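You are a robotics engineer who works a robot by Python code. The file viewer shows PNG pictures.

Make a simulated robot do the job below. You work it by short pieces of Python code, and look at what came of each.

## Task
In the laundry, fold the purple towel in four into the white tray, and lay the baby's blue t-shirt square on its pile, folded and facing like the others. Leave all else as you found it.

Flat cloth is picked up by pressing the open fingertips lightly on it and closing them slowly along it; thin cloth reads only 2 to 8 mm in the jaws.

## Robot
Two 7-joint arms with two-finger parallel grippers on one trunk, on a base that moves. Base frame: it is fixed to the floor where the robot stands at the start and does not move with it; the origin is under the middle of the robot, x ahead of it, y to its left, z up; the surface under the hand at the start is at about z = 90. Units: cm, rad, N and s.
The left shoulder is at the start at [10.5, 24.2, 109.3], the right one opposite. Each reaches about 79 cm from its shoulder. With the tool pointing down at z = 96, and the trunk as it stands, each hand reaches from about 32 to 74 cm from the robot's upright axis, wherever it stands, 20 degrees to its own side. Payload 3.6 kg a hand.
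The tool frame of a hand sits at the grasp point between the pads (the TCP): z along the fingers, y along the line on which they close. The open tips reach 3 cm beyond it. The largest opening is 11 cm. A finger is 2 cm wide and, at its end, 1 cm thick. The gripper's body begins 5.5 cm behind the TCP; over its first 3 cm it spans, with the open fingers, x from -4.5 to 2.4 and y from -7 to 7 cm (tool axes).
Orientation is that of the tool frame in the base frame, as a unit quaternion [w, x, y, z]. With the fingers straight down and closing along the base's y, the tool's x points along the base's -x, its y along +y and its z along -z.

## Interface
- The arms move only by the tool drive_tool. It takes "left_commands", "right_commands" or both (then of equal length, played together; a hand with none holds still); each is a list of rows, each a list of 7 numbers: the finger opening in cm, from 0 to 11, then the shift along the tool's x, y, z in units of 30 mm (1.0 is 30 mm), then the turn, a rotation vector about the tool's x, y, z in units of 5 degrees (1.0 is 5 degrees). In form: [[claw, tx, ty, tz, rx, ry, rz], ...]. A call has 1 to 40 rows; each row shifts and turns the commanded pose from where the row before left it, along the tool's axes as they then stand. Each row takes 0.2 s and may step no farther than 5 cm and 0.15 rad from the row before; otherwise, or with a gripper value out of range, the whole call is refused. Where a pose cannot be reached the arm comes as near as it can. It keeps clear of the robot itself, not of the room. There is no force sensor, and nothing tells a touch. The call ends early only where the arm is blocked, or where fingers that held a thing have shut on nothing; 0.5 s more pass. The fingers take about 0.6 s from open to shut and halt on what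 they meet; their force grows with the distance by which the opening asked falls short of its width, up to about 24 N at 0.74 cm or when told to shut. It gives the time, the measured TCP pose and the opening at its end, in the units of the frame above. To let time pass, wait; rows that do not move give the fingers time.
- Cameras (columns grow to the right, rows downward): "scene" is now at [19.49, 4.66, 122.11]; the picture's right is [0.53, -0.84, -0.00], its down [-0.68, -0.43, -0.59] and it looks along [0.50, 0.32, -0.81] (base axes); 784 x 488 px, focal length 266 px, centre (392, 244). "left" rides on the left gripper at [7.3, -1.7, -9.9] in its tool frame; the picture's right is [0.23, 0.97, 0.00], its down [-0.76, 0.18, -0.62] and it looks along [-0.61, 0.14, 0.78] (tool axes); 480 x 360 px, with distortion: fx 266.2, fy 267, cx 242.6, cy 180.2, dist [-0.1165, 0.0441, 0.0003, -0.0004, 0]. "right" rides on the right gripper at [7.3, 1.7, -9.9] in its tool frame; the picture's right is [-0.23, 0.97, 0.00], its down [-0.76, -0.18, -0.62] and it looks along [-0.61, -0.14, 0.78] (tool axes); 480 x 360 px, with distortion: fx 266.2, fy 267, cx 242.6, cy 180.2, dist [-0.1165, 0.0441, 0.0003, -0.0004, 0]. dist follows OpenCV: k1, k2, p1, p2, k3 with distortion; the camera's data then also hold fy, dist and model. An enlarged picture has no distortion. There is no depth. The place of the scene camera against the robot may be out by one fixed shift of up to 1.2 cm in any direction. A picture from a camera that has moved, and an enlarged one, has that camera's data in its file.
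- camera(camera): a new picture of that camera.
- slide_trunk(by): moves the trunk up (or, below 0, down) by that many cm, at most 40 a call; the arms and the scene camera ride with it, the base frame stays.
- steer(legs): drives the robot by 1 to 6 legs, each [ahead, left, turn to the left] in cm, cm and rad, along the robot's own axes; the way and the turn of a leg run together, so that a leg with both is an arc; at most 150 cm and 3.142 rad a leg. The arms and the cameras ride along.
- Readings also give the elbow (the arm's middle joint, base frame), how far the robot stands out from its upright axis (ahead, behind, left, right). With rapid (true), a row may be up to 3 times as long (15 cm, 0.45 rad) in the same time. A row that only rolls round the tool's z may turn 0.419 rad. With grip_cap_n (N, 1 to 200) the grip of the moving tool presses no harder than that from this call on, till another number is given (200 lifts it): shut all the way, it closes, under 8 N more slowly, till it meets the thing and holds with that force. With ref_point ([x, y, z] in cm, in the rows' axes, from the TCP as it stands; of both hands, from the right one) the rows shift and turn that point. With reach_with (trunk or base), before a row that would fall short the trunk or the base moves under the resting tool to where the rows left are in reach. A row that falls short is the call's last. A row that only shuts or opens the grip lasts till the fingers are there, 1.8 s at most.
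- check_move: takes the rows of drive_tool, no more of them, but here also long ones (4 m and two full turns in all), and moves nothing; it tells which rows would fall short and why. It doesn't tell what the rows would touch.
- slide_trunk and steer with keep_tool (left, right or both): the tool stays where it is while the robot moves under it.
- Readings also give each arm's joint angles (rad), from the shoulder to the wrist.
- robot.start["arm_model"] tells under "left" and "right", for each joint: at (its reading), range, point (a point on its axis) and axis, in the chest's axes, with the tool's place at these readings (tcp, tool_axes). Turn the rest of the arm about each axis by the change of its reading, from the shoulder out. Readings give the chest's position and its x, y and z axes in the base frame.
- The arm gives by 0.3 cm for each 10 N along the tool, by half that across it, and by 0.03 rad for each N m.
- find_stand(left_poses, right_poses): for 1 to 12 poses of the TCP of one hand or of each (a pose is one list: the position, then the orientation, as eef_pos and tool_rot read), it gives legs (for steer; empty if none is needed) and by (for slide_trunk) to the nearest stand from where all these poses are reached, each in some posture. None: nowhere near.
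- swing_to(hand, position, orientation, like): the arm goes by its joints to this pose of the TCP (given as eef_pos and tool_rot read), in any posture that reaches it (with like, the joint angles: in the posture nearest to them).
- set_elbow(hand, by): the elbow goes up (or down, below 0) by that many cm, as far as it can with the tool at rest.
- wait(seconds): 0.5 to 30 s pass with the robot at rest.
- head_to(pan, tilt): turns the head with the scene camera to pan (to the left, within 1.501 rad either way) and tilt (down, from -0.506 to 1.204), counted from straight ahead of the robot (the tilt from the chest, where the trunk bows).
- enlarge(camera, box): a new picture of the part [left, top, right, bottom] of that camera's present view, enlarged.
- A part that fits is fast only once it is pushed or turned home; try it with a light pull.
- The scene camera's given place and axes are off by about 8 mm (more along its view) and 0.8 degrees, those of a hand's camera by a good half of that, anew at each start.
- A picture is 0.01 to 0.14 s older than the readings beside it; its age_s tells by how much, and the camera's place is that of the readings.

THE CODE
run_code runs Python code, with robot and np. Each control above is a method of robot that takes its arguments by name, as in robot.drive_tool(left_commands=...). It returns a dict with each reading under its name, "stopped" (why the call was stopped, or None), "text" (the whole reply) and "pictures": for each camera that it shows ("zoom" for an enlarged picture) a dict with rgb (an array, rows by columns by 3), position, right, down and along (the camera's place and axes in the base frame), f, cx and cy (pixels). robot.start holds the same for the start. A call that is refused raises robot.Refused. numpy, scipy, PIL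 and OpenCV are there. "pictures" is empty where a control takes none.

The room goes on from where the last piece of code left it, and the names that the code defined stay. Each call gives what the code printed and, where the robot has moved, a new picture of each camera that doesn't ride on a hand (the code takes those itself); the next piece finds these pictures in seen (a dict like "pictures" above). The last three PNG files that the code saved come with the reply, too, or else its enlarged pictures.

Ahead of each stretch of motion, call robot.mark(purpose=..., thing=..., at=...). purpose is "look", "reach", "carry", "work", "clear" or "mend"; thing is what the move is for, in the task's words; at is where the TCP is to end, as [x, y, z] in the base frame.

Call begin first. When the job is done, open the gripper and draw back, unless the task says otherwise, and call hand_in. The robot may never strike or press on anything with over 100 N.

Request:
begin()

```text
The code runs in /workdir/runs/start0.
time_s: 0.0
left_eef_pos: [35.02, 27.29, 108.62]
left_tool_rot: [-0.004, 0.002, 1.0, 0.0]
left_grip_width: 10.99
left_joint angles: [0.194, 2.276, 0.497, 2.264, -1.285, 1.691, -2.834]
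left_elbow: [14.1, 47.01, 130.41]
right_eef_pos: [34.54, -6.35, 104.34]
right_tool_rot: [0.004, 0.002, 1.0, 0.001]
right_grip_width: 10.99
right_joint angles: [2.056, 0.419, -1.285, 2.185, -1.929, 2.171, -2.063]
right_elbow: [39.1, -34.28, 117.32]
trunk travel left (down, up): [-21.1, 55.3]
robot x, y, heading: [-0.2, 0.15, -0.0]
stands out: [46.0, 32.0, 55.0, 40.0]
chest position: [8.67, 0.01, 109.73]
chest axes: [[0.9709, 0.0, -0.2396], [0.0, 1.0, -0.0001], [0.2396, 0.0001, 0.9709]]
head pan, tilt: [0.564, 0.935]
at 0 s; pictures: scene
```

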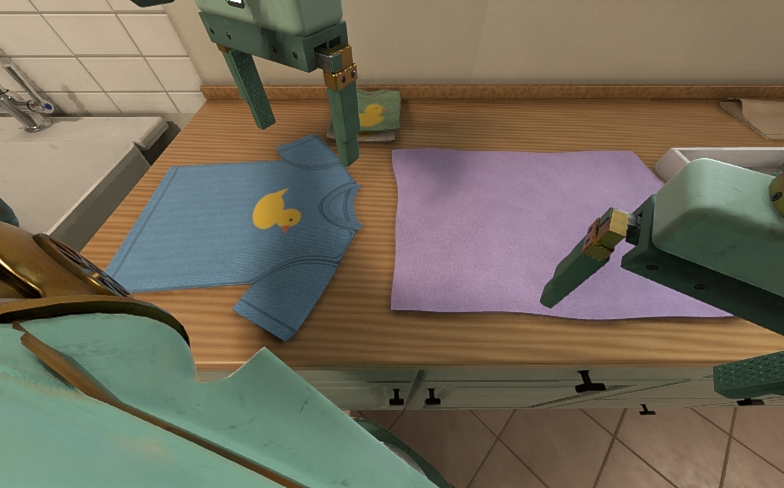

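```python
import numpy as np, json
from PIL import Image
s=robot.start
for k,v in s.items():
    if k not in('pictures',): print(k, v)
for c in ['scene','left','right']:
    r=robot.camera(camera=c)
    p=r['pictures'][c]
    print(c,{k:v for k,v in p.items() if k!='rgb'})
    Image.fromarray(p['rgb']).resize((p['rgb'].shape[1]*2,p['rgb'].shape[0]*2),Image.LANCZOS).save(f'{c}0.png')
```

```text
stopped None
text time_s: 0.0
left_eef_pos: [35.02, 27.29, 108.62]
left_tool_rot: [-0.004, 0.002, 1.0, 0.0]
left_grip_width: 10.99
left_joint angles: [0.194, 2.276, 0.497, 2.264, -1.285, 1.691, -2.834]
left_elbow: [14.1, 47.01, 130.41]
right_eef_pos: [34.54, -6.35, 104.34]
right_tool_rot: [0.004, 0.002, 1.0, 0.001]
right_grip_width: 10.99
right_joint angles: [2.056, 0.419, -1.285, 2.185, -1.929, 2.171, -2.063]
right_elbow: [39.1, -34.28, 117.32]
trunk travel left (down, up): [-21.1, 55.3]
robot x, y, heading: [-0.2, 0.15, -0.0]
stands out: [46.0, 32.0, 55.0, 40.0]
chest position: [8.67, 0.01, 109.73]
chest axes: [[0.9709, 0.0, -0.2396], [0.0, 1.0, -0.0001], [0.2396, 0.0001, 0.9709]]
head pan, tilt: [0.564, 0.935]
time_s 0.0
left_eef_pos [35.02, 27.29, 108.62]
left_tool_rot [-0.004, 0.002, 1.0, 0.0]
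left_grip_width 10.99
left_joint angles [0.194, 2.276, 0.497, 2.264, -1.285, 1.691, -2.834]
left_elbow [14.1, 47.01, 130.41]
right_eef_pos [34.54, -6.35, 104.34]
right_tool_rot [0.004, 0.002, 1.0, 0.001]
right_grip_width 10.99
right_joint angles [2.056, 0.419, -1.285, 2.185, -1.929, 2.171, -2.063]
right_elbow [39.1, -34.28, 117.32]
trunk travel left (down, up) [-21.1, 55.3]
robot x, y, heading [-0.2, 0.15, -0.0]
stands out [46.0, 32.0, 55.0, 40.0]
chest position [8.67, 0.01, 109.73]
chest axes [[0.9709, 0.0, -0.2396], [0.0, 1.0, -0.0001], [0.2396, 0.0001, 0.9709]]
head pan, tilt [0.564, 0.935]
arm_model {'left': {'at': [0.19356, 2.27539, 0.49794, 2.26369, -1.28456, 1.69035, -2.83441], 'range': [[-1.15192, 2.96706], [-0.40143, 2.56563], [-2.56563, 2.56563], [0.03491, 2.51327], [-2.86234, 2.86234], [-2.86234, 2.86234], [-3.00197, 3.00197]], 'point': [[1.94, 17.36, 0.02], [1.94, 24.16, 0.02], [0.77, 31.29, 5.97], [0.35, 47.03, 21.39], [7.89, 41.48, 23.78], [21.39, 27.29, 23.76], [22.66, 27.29, 18.41]], 'axis': [[0.0, -1.0, -0.0001], [0.9812, 0.0, 0.1928], [0.1249, -0.7618, -0.6357], [0.5977, 0.5692, -0.5646], [-0.6891, 0.7246, 0.0011], [0.1418, 0.8243, 0.5481], [-0.2319, -0.0002, 0.9728]], 'slides': [False, False, False, False, False, False, False], 'tcp': [25.79, 27.29, 5.28], 'tool_axes': [[-0.9727, 0.0039, -0.2319], [0.0037, 1.0, 0.0011], [0.2319, 0.0002, -0.9728]]}, 'right': {'at': [2.0567, 0.41853, -1.28491, 2.18533, -1.92841, 2.17049, -2.06315], 'range': [[-1.15192, 2.96706], [-0.40143, 2.56563], [-2.56563, 2.56563], [0.03491, 2.51327], [-2.86234, 2.86234], [-2.86234, 2.86234], [-3.00197, 3.00197]], 'point': [[1.94, -17.38, 0.01], [1.94, -24.18, 0.01], [9.5, -27.99, 4.01], [27.76, -34.31, 14.6], [27.35, -25.04, 17.32], [21.63, -6.43, 19.41], [23.0, -6.41, 14.08]], 'axis':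 [[0.0, -1.0, -0.0001], [0.4675, 0.0001, -0.884], [0.8077, -0.4064, 0.4272], [-0.5499, -0.2578, 0.7945], [-0.2919, 0.9505, 0.1064], [-0.6141, 0.4129, -0.6726], [0.2483, 0.0026, -0.9687]], 'slides': [False, False, False, False, False, False, False], 'tcp': [26.35, -6.38, 1.0], 'tool_axes': [[-0.9687, 0.003, -0.2483], [0.0023, 1.0, 0.0033], [0.2483, 0.0026, -0.9687]]}}
scene {'position': array([ 19.49,   4.66, 122.11]), 'right': array([ 5.348e-01, -8.450e-01, -2.000e-04]), 'down': array([-0.6805, -0.4306, -0.5929]), 'along': array([ 0.5009,  0.3173, -0.8052]), 'f': 265.8, 'cx': 392.0, 'cy': 244.0, 'age_s': 0.036}
left {'position': array([ 27.79,  25.68, 118.57]), 'right': array([-0.2226,  0.9749,  0.0026]), 'down': array([0.7676, 0.1737, 0.617 ]), 'along': array([ 0.6011,  0.1393, -0.787 ]), 'f': 266.2, 'cx': 242.6, 'cy': 180.2, 'fy': 267.0, 'dist': array([-0.1165,  0.0441,  0.0003, -0.0004,  0.    ]), 'model': 'radial', 'age_s': 0.028}
right {'position': array([ 27.14,  -4.59, 114.21]), 'right': array([0.2309, 0.973 , 0.0051]), 'down': array([ 0.7553, -0.1826,  0.6295]), 'along': array([ 0.6134, -0.1414, -0.7771]), 'f': 266.2, 'cx': 242.6, 'cy': 180.2, 'fy': 267.0, 'dist': array([-0.1165,  0.0441,  0.0003, -0.0004,  0.    ]), 'model': 'radial', 'age_s': 0.039}
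at 0 s; pictures: scene0.png, left0.png, right0.png
```

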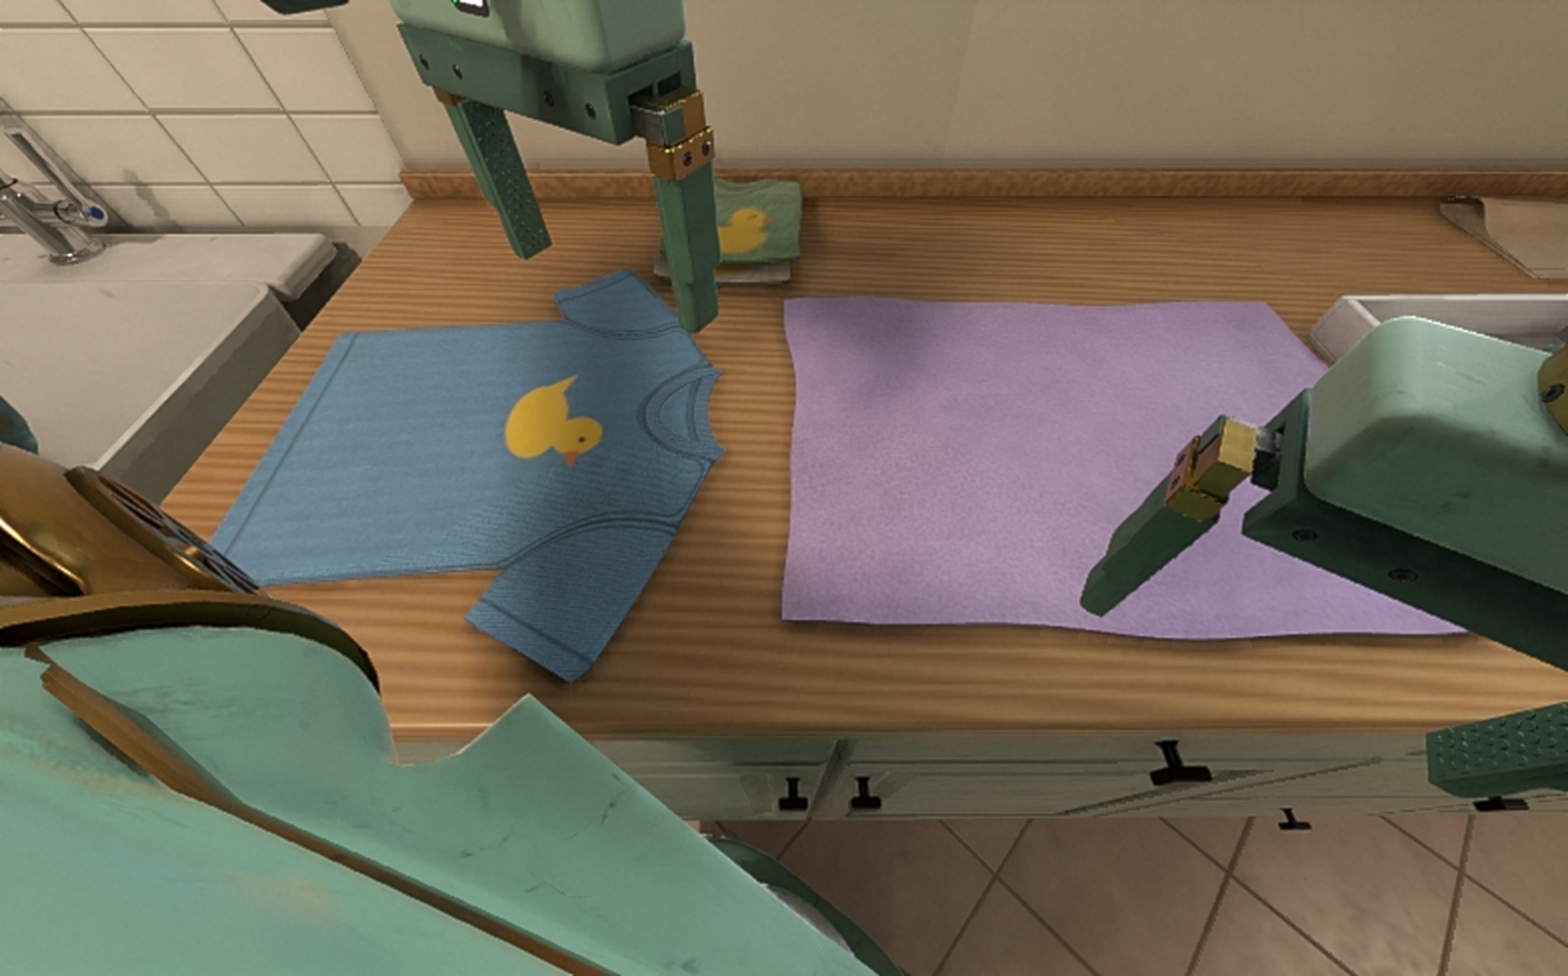

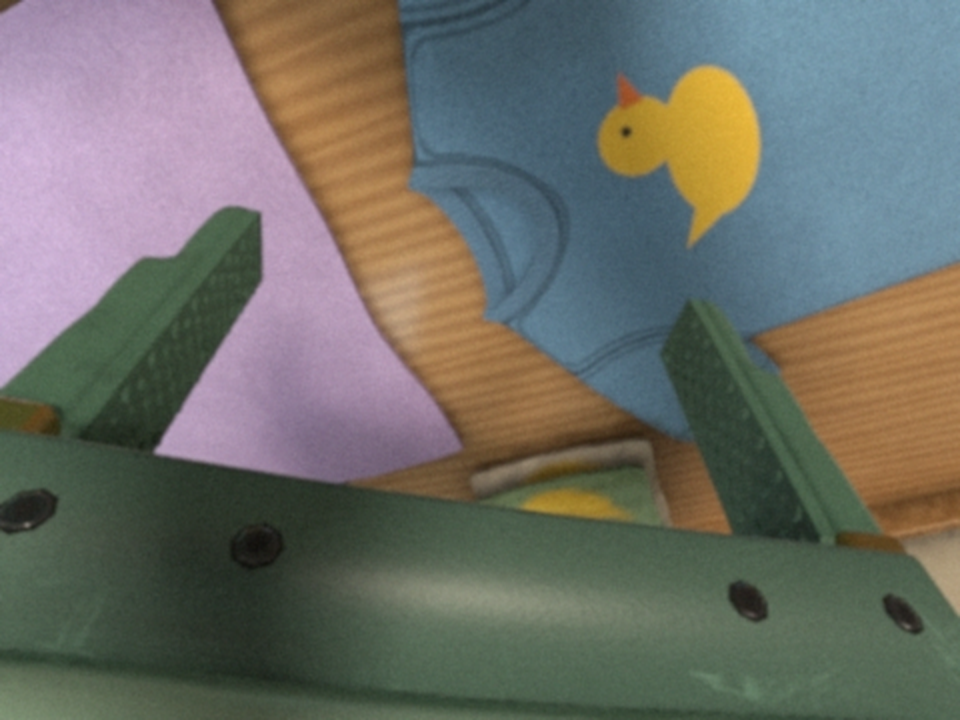

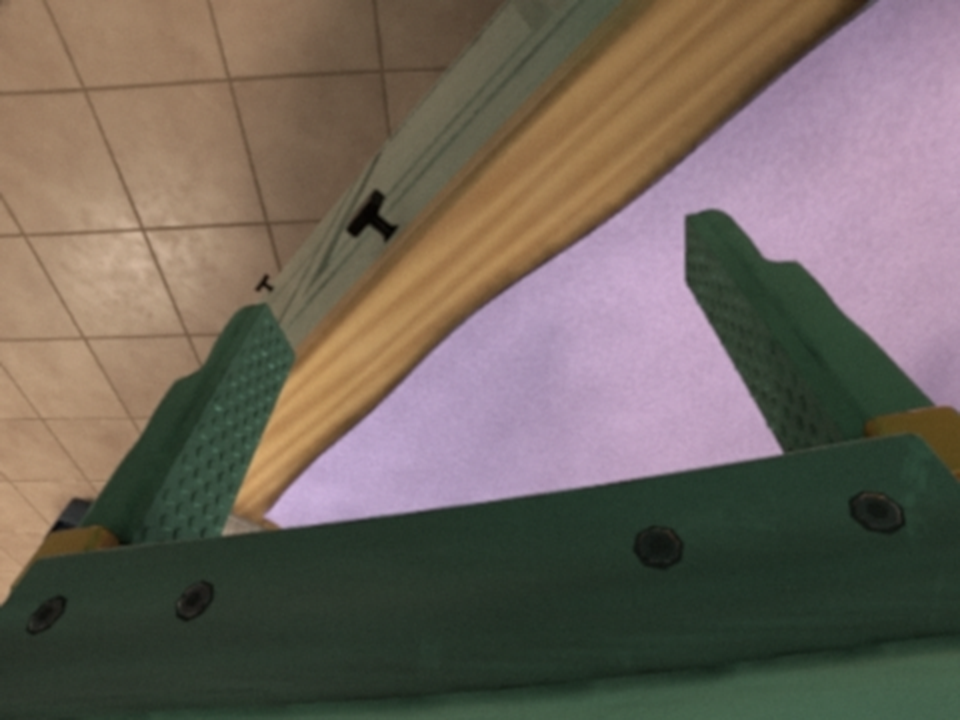

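```python
import cv2
def ray(p,u,v):
    if 'dist' in p and p.get('dist') is not None:
        K=np.array([[p['f'],0,p['cx']],[0,p.get('fy',p['f']),p['cy']],[0,0,1]])
        x,y=cv2.undistortPoints(np.array([[[u,v]]],float),K,np.array(p['dist']))[0,0]
    else:
        x=(u-p['cx'])/p['f'];y=(v-p['cy'])/p['f']
    return np.array(p['right'])*x+np.array(p['down'])*y+np.array(p['along'])
def bp(p,u,v,z=90):
    d=ray(p,u,v);o=np.array(p['position']);return o+d*(z-o[2])/d[2]
def proj(p,P):
    P=np.atleast_2d(P)-np.array(p['position'])
    c=np.stack([P@np.array(p['right']),P@np.array(p['down']),P@np.array(p['along'])],1)
    x=c[:,0]/c[:,2];y=c[:,1]/c[:,2]
    if 'dist' in p and p.get('dist') is not None:
        k1,k2,p1,p2,k3=p['dist'];r2=x*x+y*y;f=1+k1*r2+k2*r2*r2+k3*r2**3
        x,y=x*f+2*p1*x*y+p2*(r2+2*x*x),y*f+p1*(r2+2*y*y)+2*p2*x*y
    return np.stack([x*p['f']+p['cx'],y*p.get('fy',p['f'])+p['cy']],1)
S0=robot.camera(camera='scene')['pictures']['scene']
L0=robot.camera(camera='left')['pictures']['left']
R0=robot.camera(camera='right')['pictures']['right']
pts={'tow_FL':(784,299),'tow_FR':(1267,302),'tow_NL':(783,619),'tow_N':(1465,632),'edge1':(400,730),'edge2':(1420,730),'back1':(415,198),'back2':(1560,197),'hemF':(342,334),'hemN':(210,545),'sleeveN1':(467,619),'sleeveN2':(575,682),'sleeveF1':(554,294),'sleeveF2':(628,269),'neckF':(722,371),'neckN':(725,455),'pitN':(503,567),'pitF':(568,321),'pileNL':(655,277),'pileNR':(790,283),'trayFL':(1345,296)}
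for k,(u,v) in pts.items(): print(k,bp(S0,u/2,v/2).round(1))
z=robot.enlarge(camera='scene',box=[310,70,430,160])['pictures']['zoom'];Image.fromarray(z['rgb']).save('z1.png');print({k:v for k,v in z.items() if k!='rgb'},z['rgb'].shape)
z=robot.enlarge(camera='scene',box=[620,80,784,200])['pictures']['zoom'];Image.fromarray(z['rgb']).save('z2.png')
z=robot.enlarge(camera='left',box=[220,190,360,290])['pictures']['zoom'];Image.fromarray(z['rgb']).save('z3.png')
```

```text
tow_FL [59.6 30.1 90. ]
tow_FR [ 85.3 -11.4  90. ]
tow_NL [30.7 11.8 90. ]
tow_N [ 52.8 -24.6  90. ]
edge1 [13.7 26.5 90. ]
edge2 [ 44.3 -21.9  90. ]
back1 [52.9 80.6 90. ]
back2 [129.9 -40.8  90. ]
hemF [32.3 62.7 90. ]
hemN [14.  48.4 90. ]
sleeveN1 [20.  28.8 90. ]
sleeveN2 [20.8 20.1 90. ]
sleeveF1 [47.7 50.5 90. ]
sleeveF2 [55.2 47.2 90. ]
neckF [47.5 29.  90. ]
neckN [39.7 23.  90. ]
pitN [23.7 29.8 90. ]
pitF [45.3 46.  90. ]
pileNL [55.6 43.7 90. ]
pileNR [62.3 31.  90. ]
trayFL [ 90.7 -18.1  90. ]
{'position': array([ 19.49,   4.66, 122.11]), 'right': array([ 5.348e-01, -8.450e-01, -2.000e-04]), 'down': array([-0.6805, -0.4306, -0.5929]), 'along': array([ 0.5009,  0.3173, -0.8052]), 'f': 1441.4, 'cx': 511.3, 'cy': 943.5, 'age_s': 0.036} (488, 784, 3)
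at 0 s; pictures: z1.png, z2.png, z3.png
```

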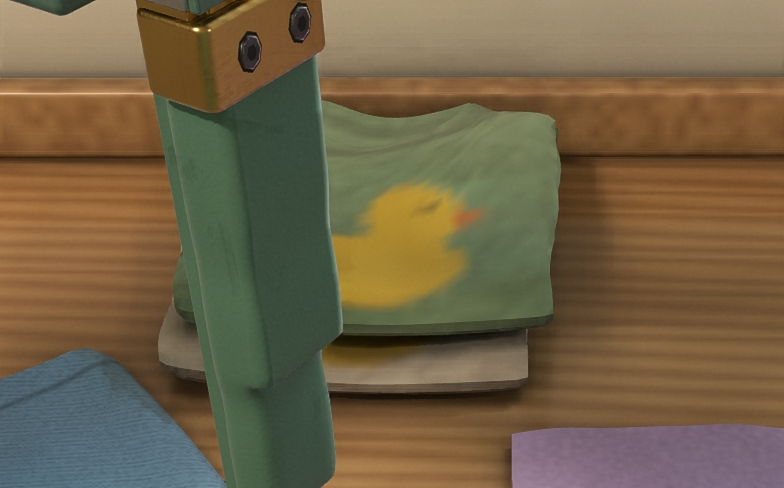

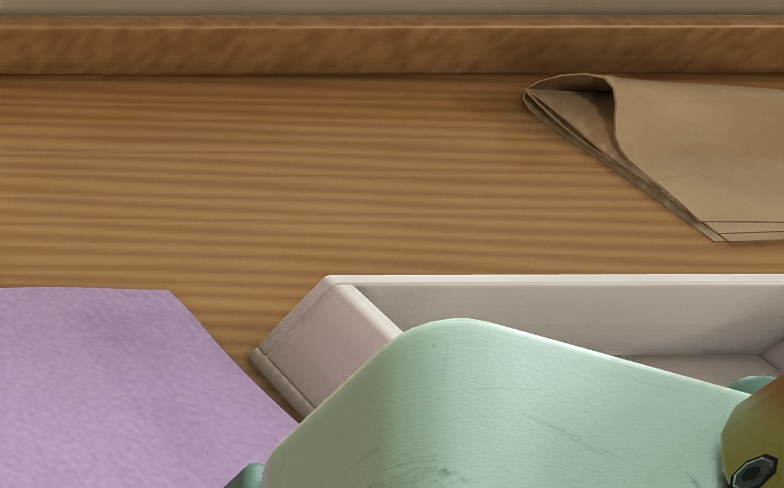

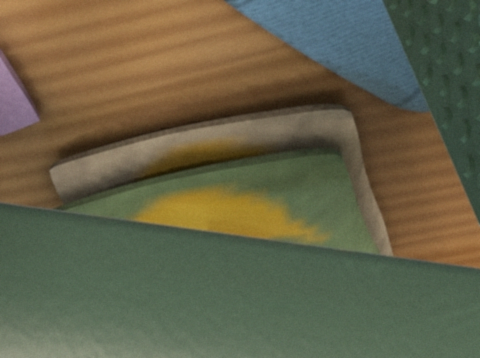

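```python
TH=0.564
CX=np.array([np.cos(TH),np.sin(TH),0]);CY=np.array([-np.sin(TH),np.cos(TH),0]);CZ=np.array([0,0,1.])
RC=np.stack([CX,CY,CZ],1)
def toC(P): return np.asarray(P,float)@RC
def toB(P): return np.asarray(P,float)@RC.T
for k,(u,v) in pts.items(): print(k,toC(bp(S0,u/2,v/2)).round(1))
for z in (0,10,20,30): print(z,'cab low',toC(bp(S0,450,409,z)).round(1),'base',toC(bp(S0,358,418,z)).round(1),toC(bp(S0,420,455,z)).round(1),toC(bp(S0,447,485,z)).round(1))
# triangulate points seen in scene and left
def tri(obs):
    A=np.zeros((3,3));b=np.zeros(3)
    for p,u,v in obs:
        d=ray(p,u,v);d/=np.linalg.norm(d);M=np.eye(3)-np.outer(d,d);A+=M;b+=M@np.array(p['position'])
    P=np.linalg.solve(A,b)
    return P,[np.round(proj(p,P)[0]-[u,v],1) for p,u,v in obs]
for n,a,b in [('eye',(582/2,439/2),(626/2,131/2)),('tail',(577/2,376/2),(689/2,247/2)),('towFL',(784/2,299/2),(463/2,449/2)),('neckN',(725/2,455/2),(410/2,187/2)),('pileNR',(790/2,281/2),(470/2,479/2))]:
    P,e=tri([(S0,*a),(L0,*b)]);print(n,toC(P).round(1),e)
z=robot.enlarge(camera='scene',box=[300,350,560,488])['pictures']['zoom'];Image.fromarray(z['rgb']).save('z1.png')
def ortho(p,x0,x1,y0,y1,z=90,s=10,grid=5):
    X,Y=np.meshgrid(np.arange(x1,x0,-1/s),np.arange(y1,y0,-1/s),indexing='ij')
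    P=toB(np.stack([X.ravel(),Y.ravel(),np.full(X.size,z)],1))
    uv=proj(p,P).astype(np.float32)
    dep=(P-np.array(p['position']))@np.array(p['along'])
    uv[dep<1]=-100
    im=cv2.remap(p['rgb'],uv[:,0].reshape(X.shape),uv[:,1].reshape(X.shape),cv2.INTER_CUBIC)
    if grid:
        ov=im.copy()
        for x in range(int(np.ceil(x0/grid))*grid,int(x1)+1,grid):
            r=int((x1-x)*s);cv2.line(ov,(0,r),(im.shape[1],r),(255,255,255),1)
        for y in range(int(np.ceil(y0/grid))*grid,int(y1)+1,grid):
            c=int((y1-y)*s);cv2.line(ov,(c,0),(c,im.shape[0]),(255,255,255),1)
        im=cv2.addWeighted(im,0.75,ov,0.25,0)
        for x in range(int(np.ceil(x0/grid))*grid,int(x1)+1,grid):
            cv2.putText(im,str(x),(2,int((x1-x)*s)+4),0,0.4,(255,255,0),1)
        for y in range(int(np.ceil(y0/grid))*grid,int(y1)+1,grid):
            cv2.putText(im,str(y),(int((y1-y)*s)-10,12),0,0.4,(255,255,0),1)
    return im
def save(im,n): Image.fromarray(im).save(n)
save(ortho(S0,20,95,-100,50),'o1.png')
```

```text
tow_FL [66.5 -6.5 90. ]
tow_FR [ 65.9 -55.2  90. ]
tow_NL [32.3 -6.4 90. ]
tow_N [ 31.4 -49.   90. ]
edge1 [25.7 15.1 90. ]
edge2 [ 25.7 -42.2  90. ]
back1 [87.8 39.8 90. ]
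back2 [  88.  -103.9   90. ]
hemF [60.8 35.7 90. ]
hemN [37.7 33.5 90. ]
sleeveN1 [32.3 13.7 90. ]
sleeveN2 [28.4  5.9 90. ]
sleeveF1 [67.3 17.1 90. ]
sleeveF2 [71.9 10.3 90. ]
neckF [55.6 -0.9 90. ]
neckN [45.8 -1.8 90. ]
pitN [36.  12.5 90. ]
pitF [62.8 14.6 90. ]
pileNL [70.4  7.2 90. ]
pileNR [69.3 -7.1 90. ]
trayFL [ 67.  -63.8  90. ]
0 cab low [ 28.7 -29.2   0. ] base [25.7  6.6 -0. ] [ 14.5 -16.5   0. ] [  6.5 -25.3  -0. ]
10 cab low [ 27.9 -27.3  10. ] base [25.1  5.6 10. ] [ 14.9 -15.7  10. ] [  7.5 -23.7  10. ]
20 cab low [ 27.1 -25.4  20. ] base [24.6  4.5 20. ] [ 15.3 -14.9  20. ] [  8.5 -22.2  20. ]
30 cab low [ 26.3 -23.6  30. ] base [24.   3.4 30. ] [ 15.6 -14.1  30. ] [  9.6 -20.7  30. ]
eye [47.1 10.6 89.9] [array([-5.7,  2.4]), array([-6.5,  7.1])]
tail [55.6 13.3 88.9] [array([-4.8,  2.3]), array([-5.5,  5.6])]
towFL [68.4 -6.2 88.2] [array([-1.1,  1.8]), array([-0.9,  2.5])]
neckN [46.3 -1.2 88.8] [array([-2.8,  2.4]), array([-2.6,  4.5])]
pileNR [72.3 -7.  88. ] [array([-0.6,  1.1]), array([-0.5,  1.5])]
at 0 s; pictures: z1.png, o1.png
```

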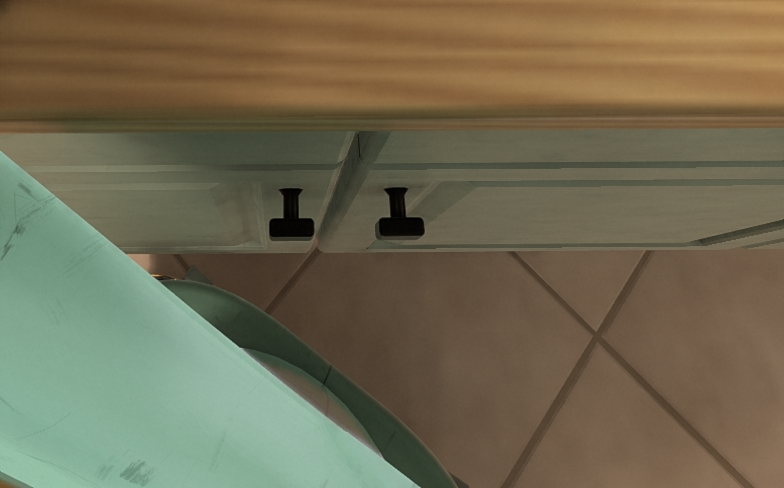

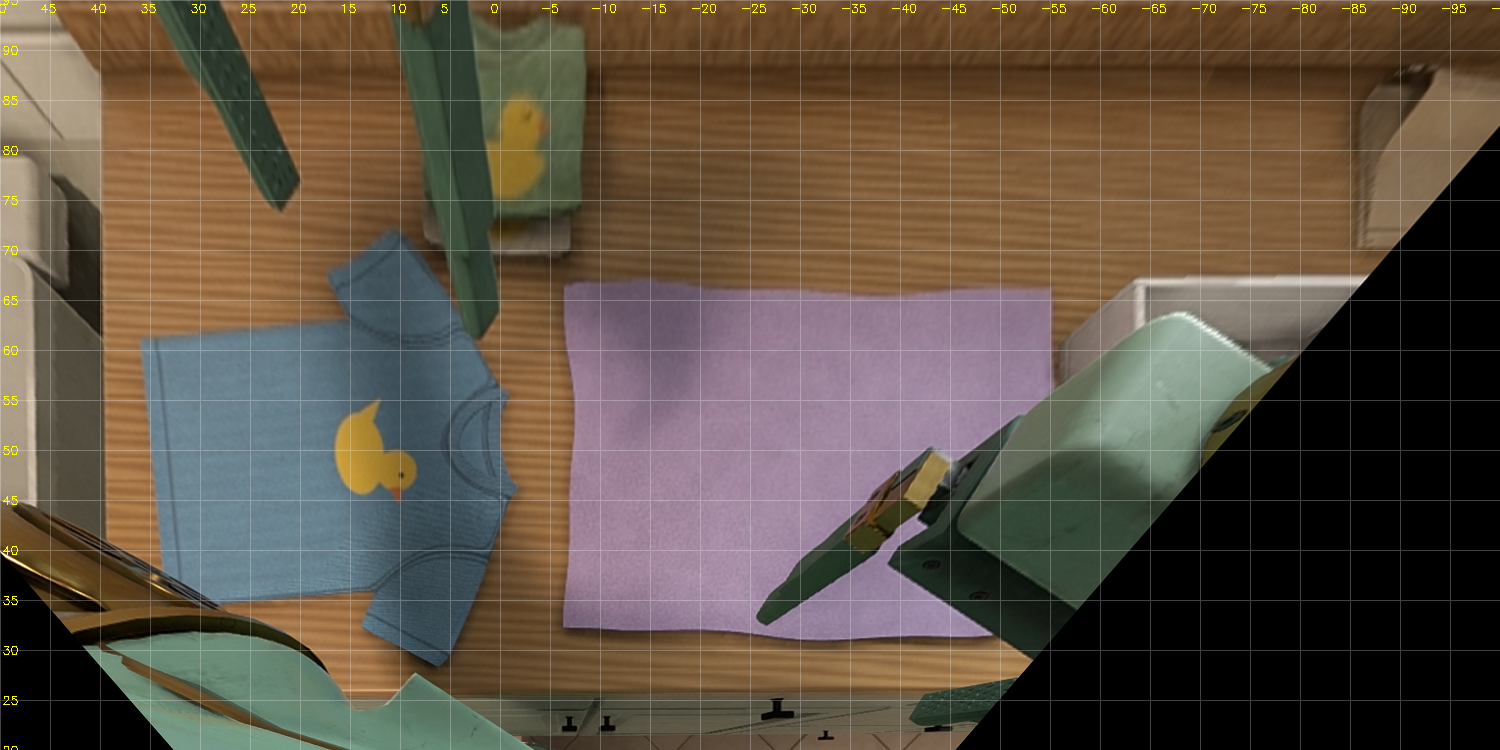

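```python
from scipy.spatial.transform import Rotation as Rot, Slerp
def q2R(q): return Rot.from_quat([q[1],q[2],q[3],q[0]]).as_matrix()
def R2q(R):
    q=Rot.from_matrix(R).as_quat();return [q[3],q[0],q[1],q[2]]
ST=dict(robot.start)
def upd(r):
    for k,v in r.items():
        if k not in('pictures',): ST[k]=v
    return r
def poseC(h):
    return toC(ST[h+'_eef_pos']), RC.T@q2R(ST[h+'_tool_rot'])
def baseC():
    x,y,h=ST['robot x, y, heading'];p=toC([x,y,0]);return p[0],p[1],h-TH
def leg_to(X,Y,H=0):
    x,y,h=baseC();d=np.array([X-x,Y-y]);t=H-h;a=-(h+t/2)
    v=np.array([[np.cos(a),-np.sin(a)],[np.sin(a),np.cos(a)]])@d
    if abs(t)>1e-6: v=v*(t/2)/np.sin(t/2)
    return [float(v[0]),float(v[1]),float(t)]
def show():
    print('t',ST['time_s'],'stopped',ST.get('stopped'),'base',np.round(baseC(),3),'chest',toC(ST['chest position']).round(1),'trunk',ST['trunk travel left (down, up)'])
    for h in('left','right'):
        p,R=poseC(h);print(h,p.round(2),'z',R[:,2].round(2),'y',R[:,1].round(2),'w',ST[h+'_grip_width'],'q',ST[h+'_joint angles'],'elb',toC(ST[h+'_elbow']).round(0))
leg=leg_to(-2,-31);print(leg)
robot.mark(purpose='reach',thing='purple towel',at=toB([33,-4,108.6]).tolist())
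r=upd(robot.steer(legs=[leg]));show();print(r['text'])
```

```text
[6.947669293889091, -30.940264719641526, 0.564]
t 2.4 stopped None base [ -2.011 -31.575   0.   ] chest [  6.6 -31.6 109.7] trunk [-21.1, 55.3]
left [ 32.97  -4.28 108.65] z [-0.01  0.   -1.  ] y [0. 1. 0.] w 10.99 q [0.194, 2.276, 0.499, 2.264, -1.285, 1.691, -2.834] elb [ 12.  15. 130.]
right [ 32.51 -37.96 104.32] z [ 0.01  0.   -1.  ] y [0. 1. 0.] w 10.99 q [2.056, 0.419, -1.286, 2.185, -1.929, 2.171, -2.065] elb [ 37. -66. 117.]
time_s: 2.4
left_eef_pos: [30.15, 14.01, 108.65]
left_tool_rot: [-0.004, -0.276, 0.961, -0.001]
left_grip_width: 10.99
left_joint angles: [0.194, 2.276, 0.499, 2.264, -1.285, 1.691, -2.834]
left_elbow: [1.89, 19.5, 130.39]
right_eef_pos: [47.77, -14.7, 104.32]
right_tool_rot: [0.003, -0.277, 0.961, 0.003]
right_grip_width: 10.99
right_joint angles: [2.056, 0.419, -1.286, 2.185, -1.929, 2.171, -2.065]
right_elbow: [66.49, -35.9, 117.19]
trunk travel left (down, up): [-21.1, 55.3]
robot x, y, heading: [15.18, -27.76, 0.564]
stands out: [46.0, 32.0, 55.0, 41.0]
chest position: [22.46, -23.18, 109.73]
chest axes: [[0.8202, 0.5194, -0.2397], [-0.5349, 0.8449, 0.0003], [0.2027, 0.128, 0.9708]]
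head pan, tilt: [0.564, 0.935]
at 2 s; pictures: scene
```

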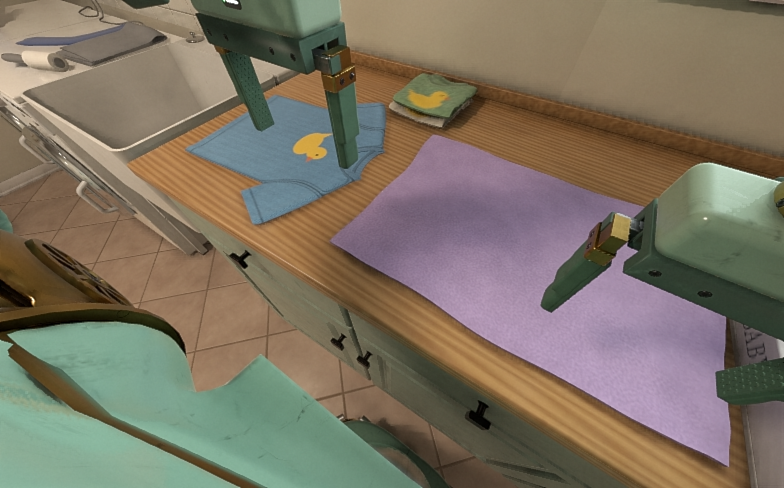

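```python
S1=seen['scene']
zp=robot.enlarge(camera='scene',box=[375,60,495,135])['pictures']['zoom'];save(zp['rgb'],'z1.png');ZP1=zp
robot.mark(purpose='look',thing='purple towel and white tray',at=ST['right_eef_pos'])
r=upd(robot.head_to(pan=-0.3,tilt=0.9))
S2=robot.camera(camera='scene')['pictures']['scene']
R2=robot.camera(camera='right')['pictures']['right'];save(cv2.resize(R2['rgb'],None,fx=2,fy=2),'r.png')
save(ortho(S1,20,95,-70,50),'o1.png')
```

```text
at 4 s; pictures: scene, z1.png, r.png, o1.png
```

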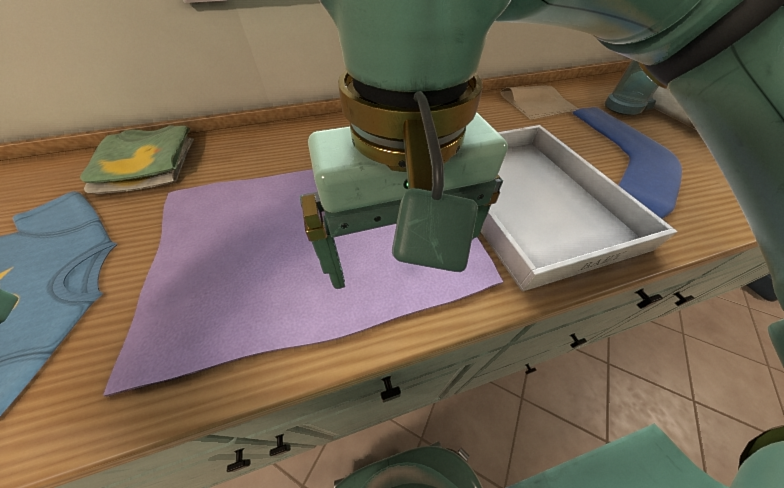

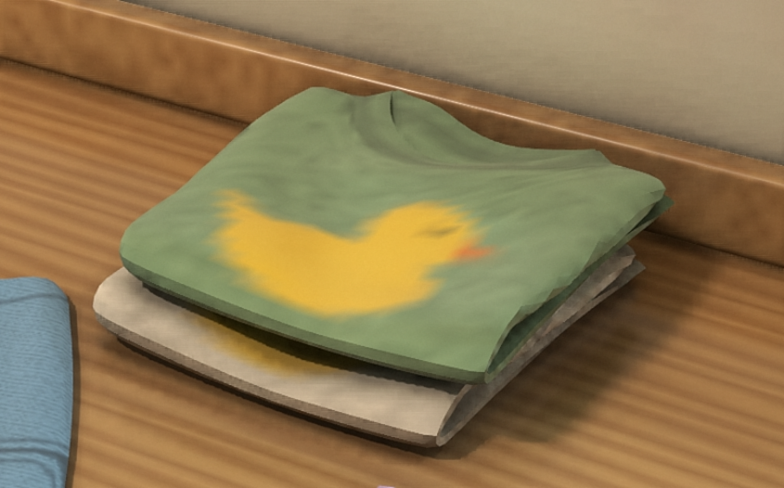

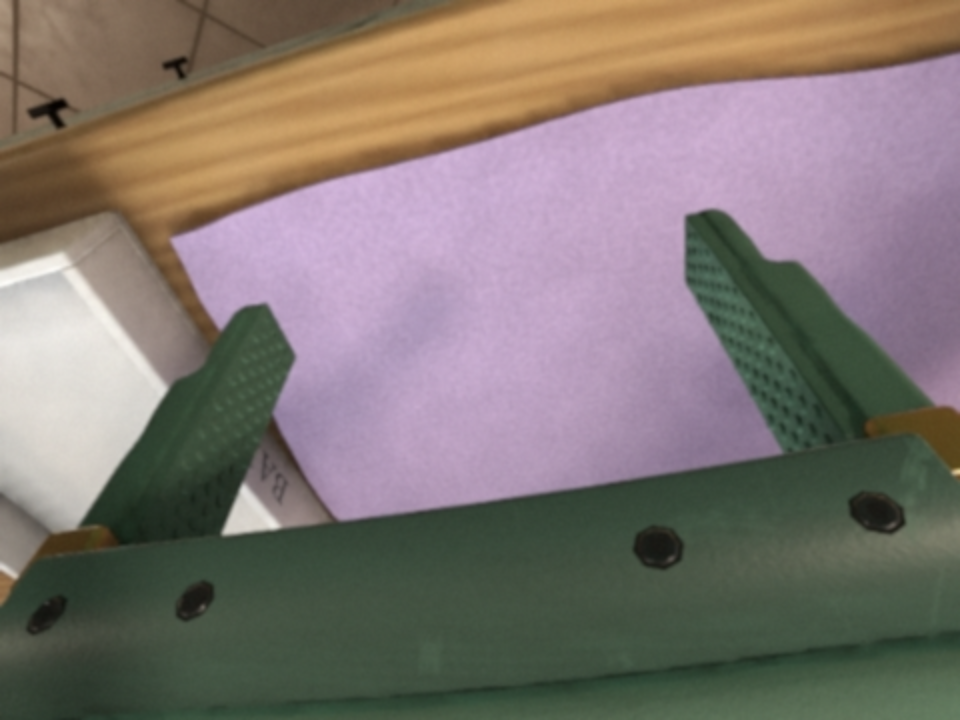

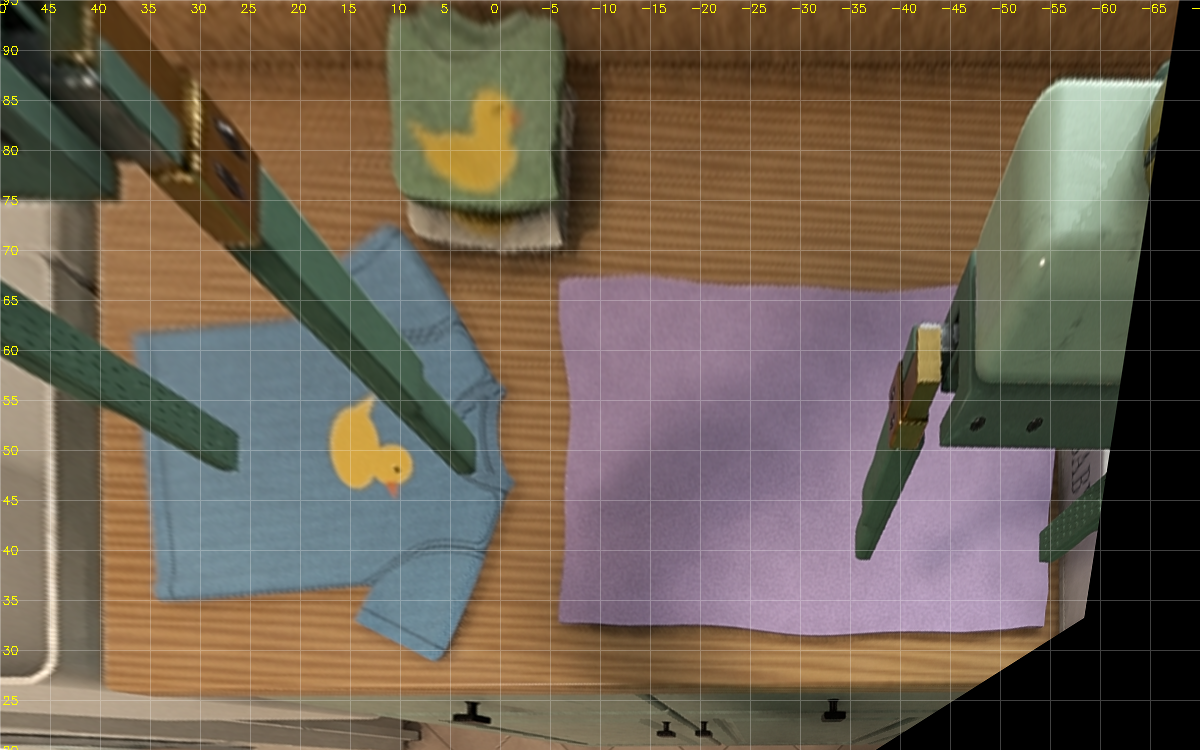

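```python
L2=robot.camera(camera='left')['pictures']['left'];save(cv2.resize(L2['rgb'],None,fx=2,fy=2,interpolation=cv2.INTER_CUBIC),'l.png')
ZT=robot.enlarge(camera='scene',box=[440,110,720,300])['pictures']['zoom'];save(ZT['rgb'],'z1.png')
save(cv2.resize(S2['rgb'],None,fx=2,fy=2,interpolation=cv2.INTER_CUBIC),'s.png')
print({k:v for k,v in S2.items() if k!='rgb'})
```

```text
{'position': array([ 33.98, -18.91, 122.41]), 'right': array([ 2.615e-01, -9.652e-01,  2.000e-04]), 'down': array([-0.757 , -0.2053, -0.6203]), 'along': array([ 0.5988,  0.162 , -0.7844]), 'f': 265.8, 'cx': 392.0, 'cy': 244.0, 'age_s': 0.025}
at 4 s; pictures: l.png, z1.png, s.png
```

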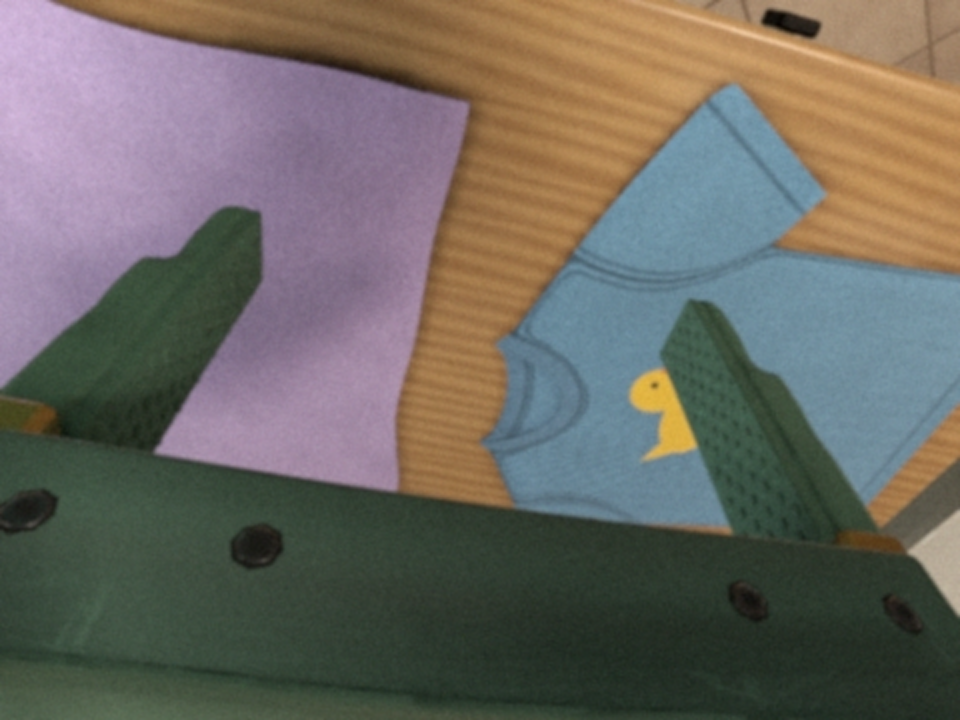

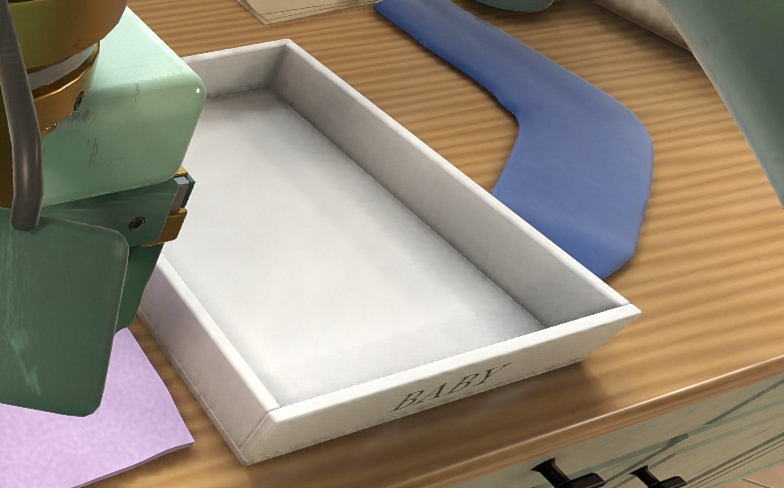

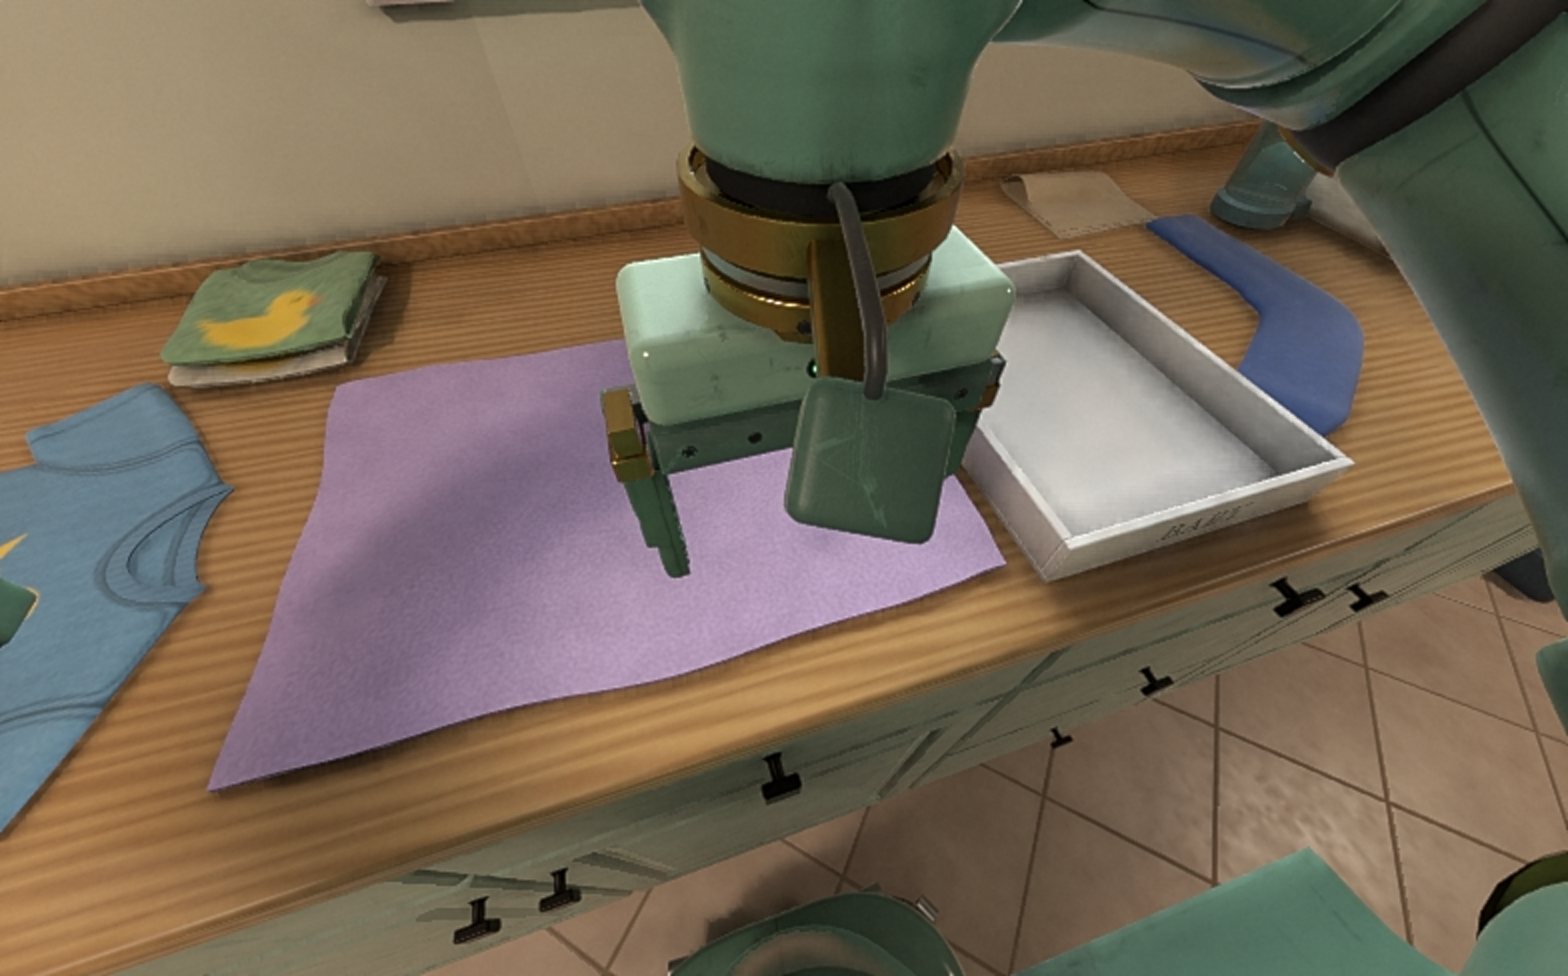

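```python
from scipy.optimize import least_squares
def camR(p): 
    R=np.stack([p['right'],p['down'],p['along']],1);U,_,V=np.linalg.svd(R);return U@V
CAL={'scene':np.zeros(6),'left':np.zeros(6),'right':np.zeros(6)}
def fix(p,name,cal=None):
    c=(cal or CAL)[name];R=camR(p);q=dict(p)
    q['position']=np.array(p['position'])+R@c[:3]
    R=R@Rot.from_rotvec(c[3:]).as_matrix()
    q['right'],q['down'],q['along']=R[:,0],R[:,1],R[:,2];return q
V={'S0':(S0,'scene'),'S1':(S1,'scene'),'S2':(S2,'scene'),'L0':(L0,'left'),'L2':(L2,'left'),'R0':(R0,'right'),'R2':(R2,'right')}
O={'S0':dict(towFL=(784,299),towFR=(1267,302),towNL=(783,619),eye=(582,439),tail=(577,376),neckF=(722,371),neckN=(725,455),slN1=(467,619),slN2=(575,682),pitN=(503,567),slF1=(554,294),trFL=(1345,296)),
'S1':dict(towFL=(866,270),towNL=(660,482),towNR=(1456,932),eye=(624,310),slN1=(482,386),slN2=(514,448)),
'S2':dict(towNL=(208,789),towNR=(1005,565),towFL=(338,384),neckF=(234,489),neckN=(205,590),tail=(27,534),slF1=(26,432),trbNL=(1047,581),trNL=(1068,546)),
'L0':dict(eye=(626,131),tail=(689,247),towFL=(463,449),neckN=(410,187),neckF=(487,319)),
'L2':dict(towNL=(470,103),slN2=(735,84),slN1=(826,195),neckN=(497,344),neckF=(481,441),eye=(654,385),tail=(641,462),pitN=(775,246)),
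'R2':dict(towNR=(171,238),trbNL=(112,211),trNL=(68,256))}
names=[n for n in sorted({k for o in O.values() for k in o}) if sum(n in o for o in O.values())>1]
X0=np.array([tri([(V[v][0],o[n][0]/2,o[n][1]/2) for v,o in O.items() if n in o])[0] for n in names])
def res(x):
    cal={'scene':x[:6],'left':x[6:12],'right':x[12:18]};P=x[19:].reshape(-1,3);r=[]
    for v,o in O.items():
        c=fix(V[v][0],V[v][1],cal)
        for n,uv in o.items():
            if n in names: r+=list((proj(c,P[names.index(n)])[0]-(np.array(uv)/2))/0.8)
    r+=list(x[:3]/0.9)+list(x[3:6]/0.01)+list(x[6:9]/0.4)+list(x[9:12]/0.008)+list(x[12:15]/0.4)+list(x[15:18]/0.008)
    for n in names:
        if not n.startswith('tr'): r.append((P[names.index(n),2]-x[18])/0.3)
    return np.array(r)
sol=least_squares(res,np.r_[np.zeros(18),90,X0.ravel()]);x=sol.x
print(x[:18].reshape(3,6).round(3),x[18],np.sqrt(np.mean(sol.fun**2)))
cov=np.linalg.inv(sol.jac.T@sol.jac);print('sd z',np.sqrt(cov[18,18]))
for n,P in zip(names,x[19:].reshape(-1,3)): print(n,toC(P).round(1))
CAL={'scene':x[:6],'left':x[6:12],'right':x[12:18]}
c=fix(ZT,'scene')
for n,(u,v,z) in dict(topNL=(271,412,94.5),topNR=(641,311,94.5),topFR=(290,39,94.5),botNL=(246,464,90),botNR=(585,360,90),inNR=(545,326,90.5),inFR=(268,88,90.5)).items(): print(n,toC(bp(c,u,v,z)).round(1))
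print('trFL',toC(bp(fix(S0,'scene'),1345/2,296/2,94.5)).round(1))
```

```text
[[-0.739 -0.312 -0.794 -0.001 -0.008 -0.012]
 [-0.297  0.186  0.334 -0.005  0.001 -0.009]
 [-0.024 -0.059 -0.072  0.002 -0.     0.   ]] 91.04902115227023 0.7878791644576743
sd z 0.3700947157236064
eye [46.3 10.7 91.4]
neckF [55.1  0.4 90.8]
neckN [45.7 -0.7 90.8]
pitN [35.2 13.2 91.1]
slF1 [66.  18.2 91.3]
slN1 [31.6 14.4 91. ]
slN2 [28.   6.7 90.8]
tail [54.1 13.  91. ]
towFL [65.6 -5.1 91.1]
towNL [31.9 -5.5 91.1]
towNR [ 32.2 -53.4  91.1]
trNL [ 30.5 -55.2  95.2]
trbNL [ 30.1 -55.1  91.5]
topNL [ 31.2 -55.9  94.5]
topNR [ 31.2 -79.7  94.5]
topFR [ 62.5 -79.2  94.5]
botNL [ 30.6 -56.1  90. ]
botNR [ 31.  -80.1  90. ]
inNR [ 33.6 -79.3  90.5]
inFR [ 61.9 -78.6  90.5]
trFL [ 62.  -55.9  94.5]
at 4 s; pictures: none, as the robot has not moved
```

```python
RD=np.diag([-1.,1,-1])
def ori(yaw=0,tx=0,ty=0):
    """tool down, yaw (deg, ccw); then fingertips lean toward +X by tx and toward +Y by ty (deg), counter frame"""
    return Rot.from_rotvec(np.radians([ty,-tx,0.])).as_matrix()@Rot.from_euler('z',yaw,degrees=True).as_matrix()@RD
CMD={}
def sync(hs=('left','right')):
    for h in hs:
        p,R=poseC(h);CMD[h]=[p,R,CMD[h][2] if h in CMD else 11.]
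sync()
def tipP(p,R): return np.array(p,float)+3*R[:,2]
def T(tip,R): return np.array(tip,float)-3*R[:,2]
def seg(a,b,n,ease=True):
    sl=Slerp([0,1],Rot.from_matrix([a[1],b[1]]));out=[]
    for i in range(1,n+1):
        s=i/n
        if ease: s=0.5*s+0.5*(0.5-0.5*np.cos(np.pi*s))
        s=min(s,1)
        out.append([np.array(a[0])*(1-s)+np.array(b[0])*s,sl(s).as_matrix(),a[2]*(1-s)+b[2]*s])
    return out
from scipy.interpolate import PchipInterpolator
from scipy.spatial.transform import RotationSpline
def path(start,wps):
    """wps: list of (pos,R,grip,nrows); smooth (pchip) through them"""
    t=np.cumsum([0]+[w[3] for w in wps]);K=[start]+[list(w[:3]) for w in wps]
    tt=np.arange(1,t[-1]+1)
    P=PchipInterpolator(t,np.array([k[0] for k in K],float))(tt)
    G=np.interp(tt,t,[k[2] for k in K])
    Rs=Slerp(t,Rot.from_matrix([k[1] for k in K]))(tt).as_matrix()
    return [[P[i],Rs[i],G[i]] for i in range(len(tt))]
def rows(start,poses):
    out=[];p,R=start[0],start[1]
    for q,Q,g in poses:
        d=R.T@(np.array(q)-p)/3;w=Rot.from_matrix(R.T@Q).as_rotvec()/np.radians(5)
        out.append([float(np.clip(g,0,11)),*map(float,d),*map(float,w)]);p,R=np.array(q),Q
    return out
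def mk(L,R,start=None):
    kw={};start=start or CMD
    if L is not None: kw['left_commands']=rows(start['left'],L)
    if R is not None: kw['right_commands']=rows(start['right'],R)
    return kw
def chk(L=None,R=None):
    r=robot.check_move(**mk(L,R));print(r['text']);return r
def go(L=None,R=None,quiet=False,**opt):
    kw=mk(L,R)
    for k,v in kw.items():
        a=np.array(v);assert len(a)<=40,len(a)
        assert np.linalg.norm(a[:,1:4],axis=1).max()*3<=5.0,('step',k,np.linalg.norm(a[:,1:4],axis=1).max()*3)
    r=upd(robot.drive_tool(**kw,**opt))
    for h,P in(('left',L),('right',R)):
        if P is not None:
            CMD[h]=[np.array(P[-1][0],float),P[-1][1],P[-1][2]]
            p,Q=poseC(h)
            if not quiet: print(h,'tip',tipP(p,Q).round(2),'err',(p-CMD[h][0]).round(2),'rot',np.degrees(Rot.from_matrix(Q@CMD[h][1].T).as_rotvec()).round(1),'w',ST[h+'_grip_width'],'q',np.round(ST[h+'_joint angles'],2),'elb',toC(ST[h+'_elbow']).round(0))
    if r['stopped']: print('STOPPED',r['stopped'],r['text'])
    return r
def mark(purpose,thing,at): robot.mark(purpose=purpose,thing=thing,at=[round(float(v),1) for v in toB(at)])
def W(tip,R,g=0,n=1): return (T(tip,R),R,g,n)
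def pl(*ws): return [list(w[:3]) for w in ws]
def cam(c):
    return fix(robot.camera(camera=c)['pictures'][c],c)
def zoom(c,box):
    p=dict(robot.enlarge(camera=c,box=[int(b) for b in box])['pictures']['zoom']);return fix(p,c)
def hands(n='h.png',s=1.6):
    a=cam('left');b=cam('right')
    save(cv2.resize(np.hstack([a['rgb'],b['rgb']]),None,fx=s,fy=s,interpolation=cv2.INTER_CUBIC),n);return a,b
for yl,yr in((90,-90),(-90,90)):
    A,B=ori(yl),ori(yr)
    chk(pl(W([50,-8,100],ori(yl/2)),W([64,-8,94],A),W([64,-8,90.5],A),W([49,-8,106],A),W([33,-8,92],ori(yl,20)),W([28,-8,96],ori(yl,20))),
        pl(W([50,-46,100],ori(yr/2)),W([64,-51,94],B),W([64,-51,90.5],B),W([49,-51,106],B),W([33,-51,92],ori(yr,20)),W([28,-51,96],ori(yr,20))))
save(ortho(fix(S0,'scene'),20,95,-70,50,z=91),'o1.png')
```

```text
left hand would fall short: row 2, 3, 4, 5, 6 (row 2: joint 1, 2 at its end (1 is at the shoulder); short by 4.2 cm and 0.227 rad; the last pose is in reach with the trunk moved by -20.0 cm; with reach_with the robot looks for a place from which the rows are in reach)
right hand would fall short: row 5, 6 (row 5: joint 4 at its end (1 is at the shoulder); short by 5.4 cm and 0.087 rad; the last pose is in reach with the trunk moved by -20.0 cm; with reach_with the robot looks for a place from which the rows are in reach)
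left hand would fall short: row 1, 2, 3, 4, 5, 6 (row 1: joint 7 at its end (1 is at the shoulder); short by 12.8 cm and 0.541 rad; the last pose is in reach with the trunk moved by -20.0 cm; with reach_with the robot looks for a place from which the rows are in reach)
right hand would fall short: row 1, 2, 3, 4, 5, 6 (row 1: joint 7 at its end (1 is at the shoulder); short by 5.9 cm and 0.244 rad; the last pose is in reach with the trunk moved by -20.0 cm; with reach_with the robot looks for a place from which the rows are in reach)
at 4 s; pictures: scene, o1.png
```

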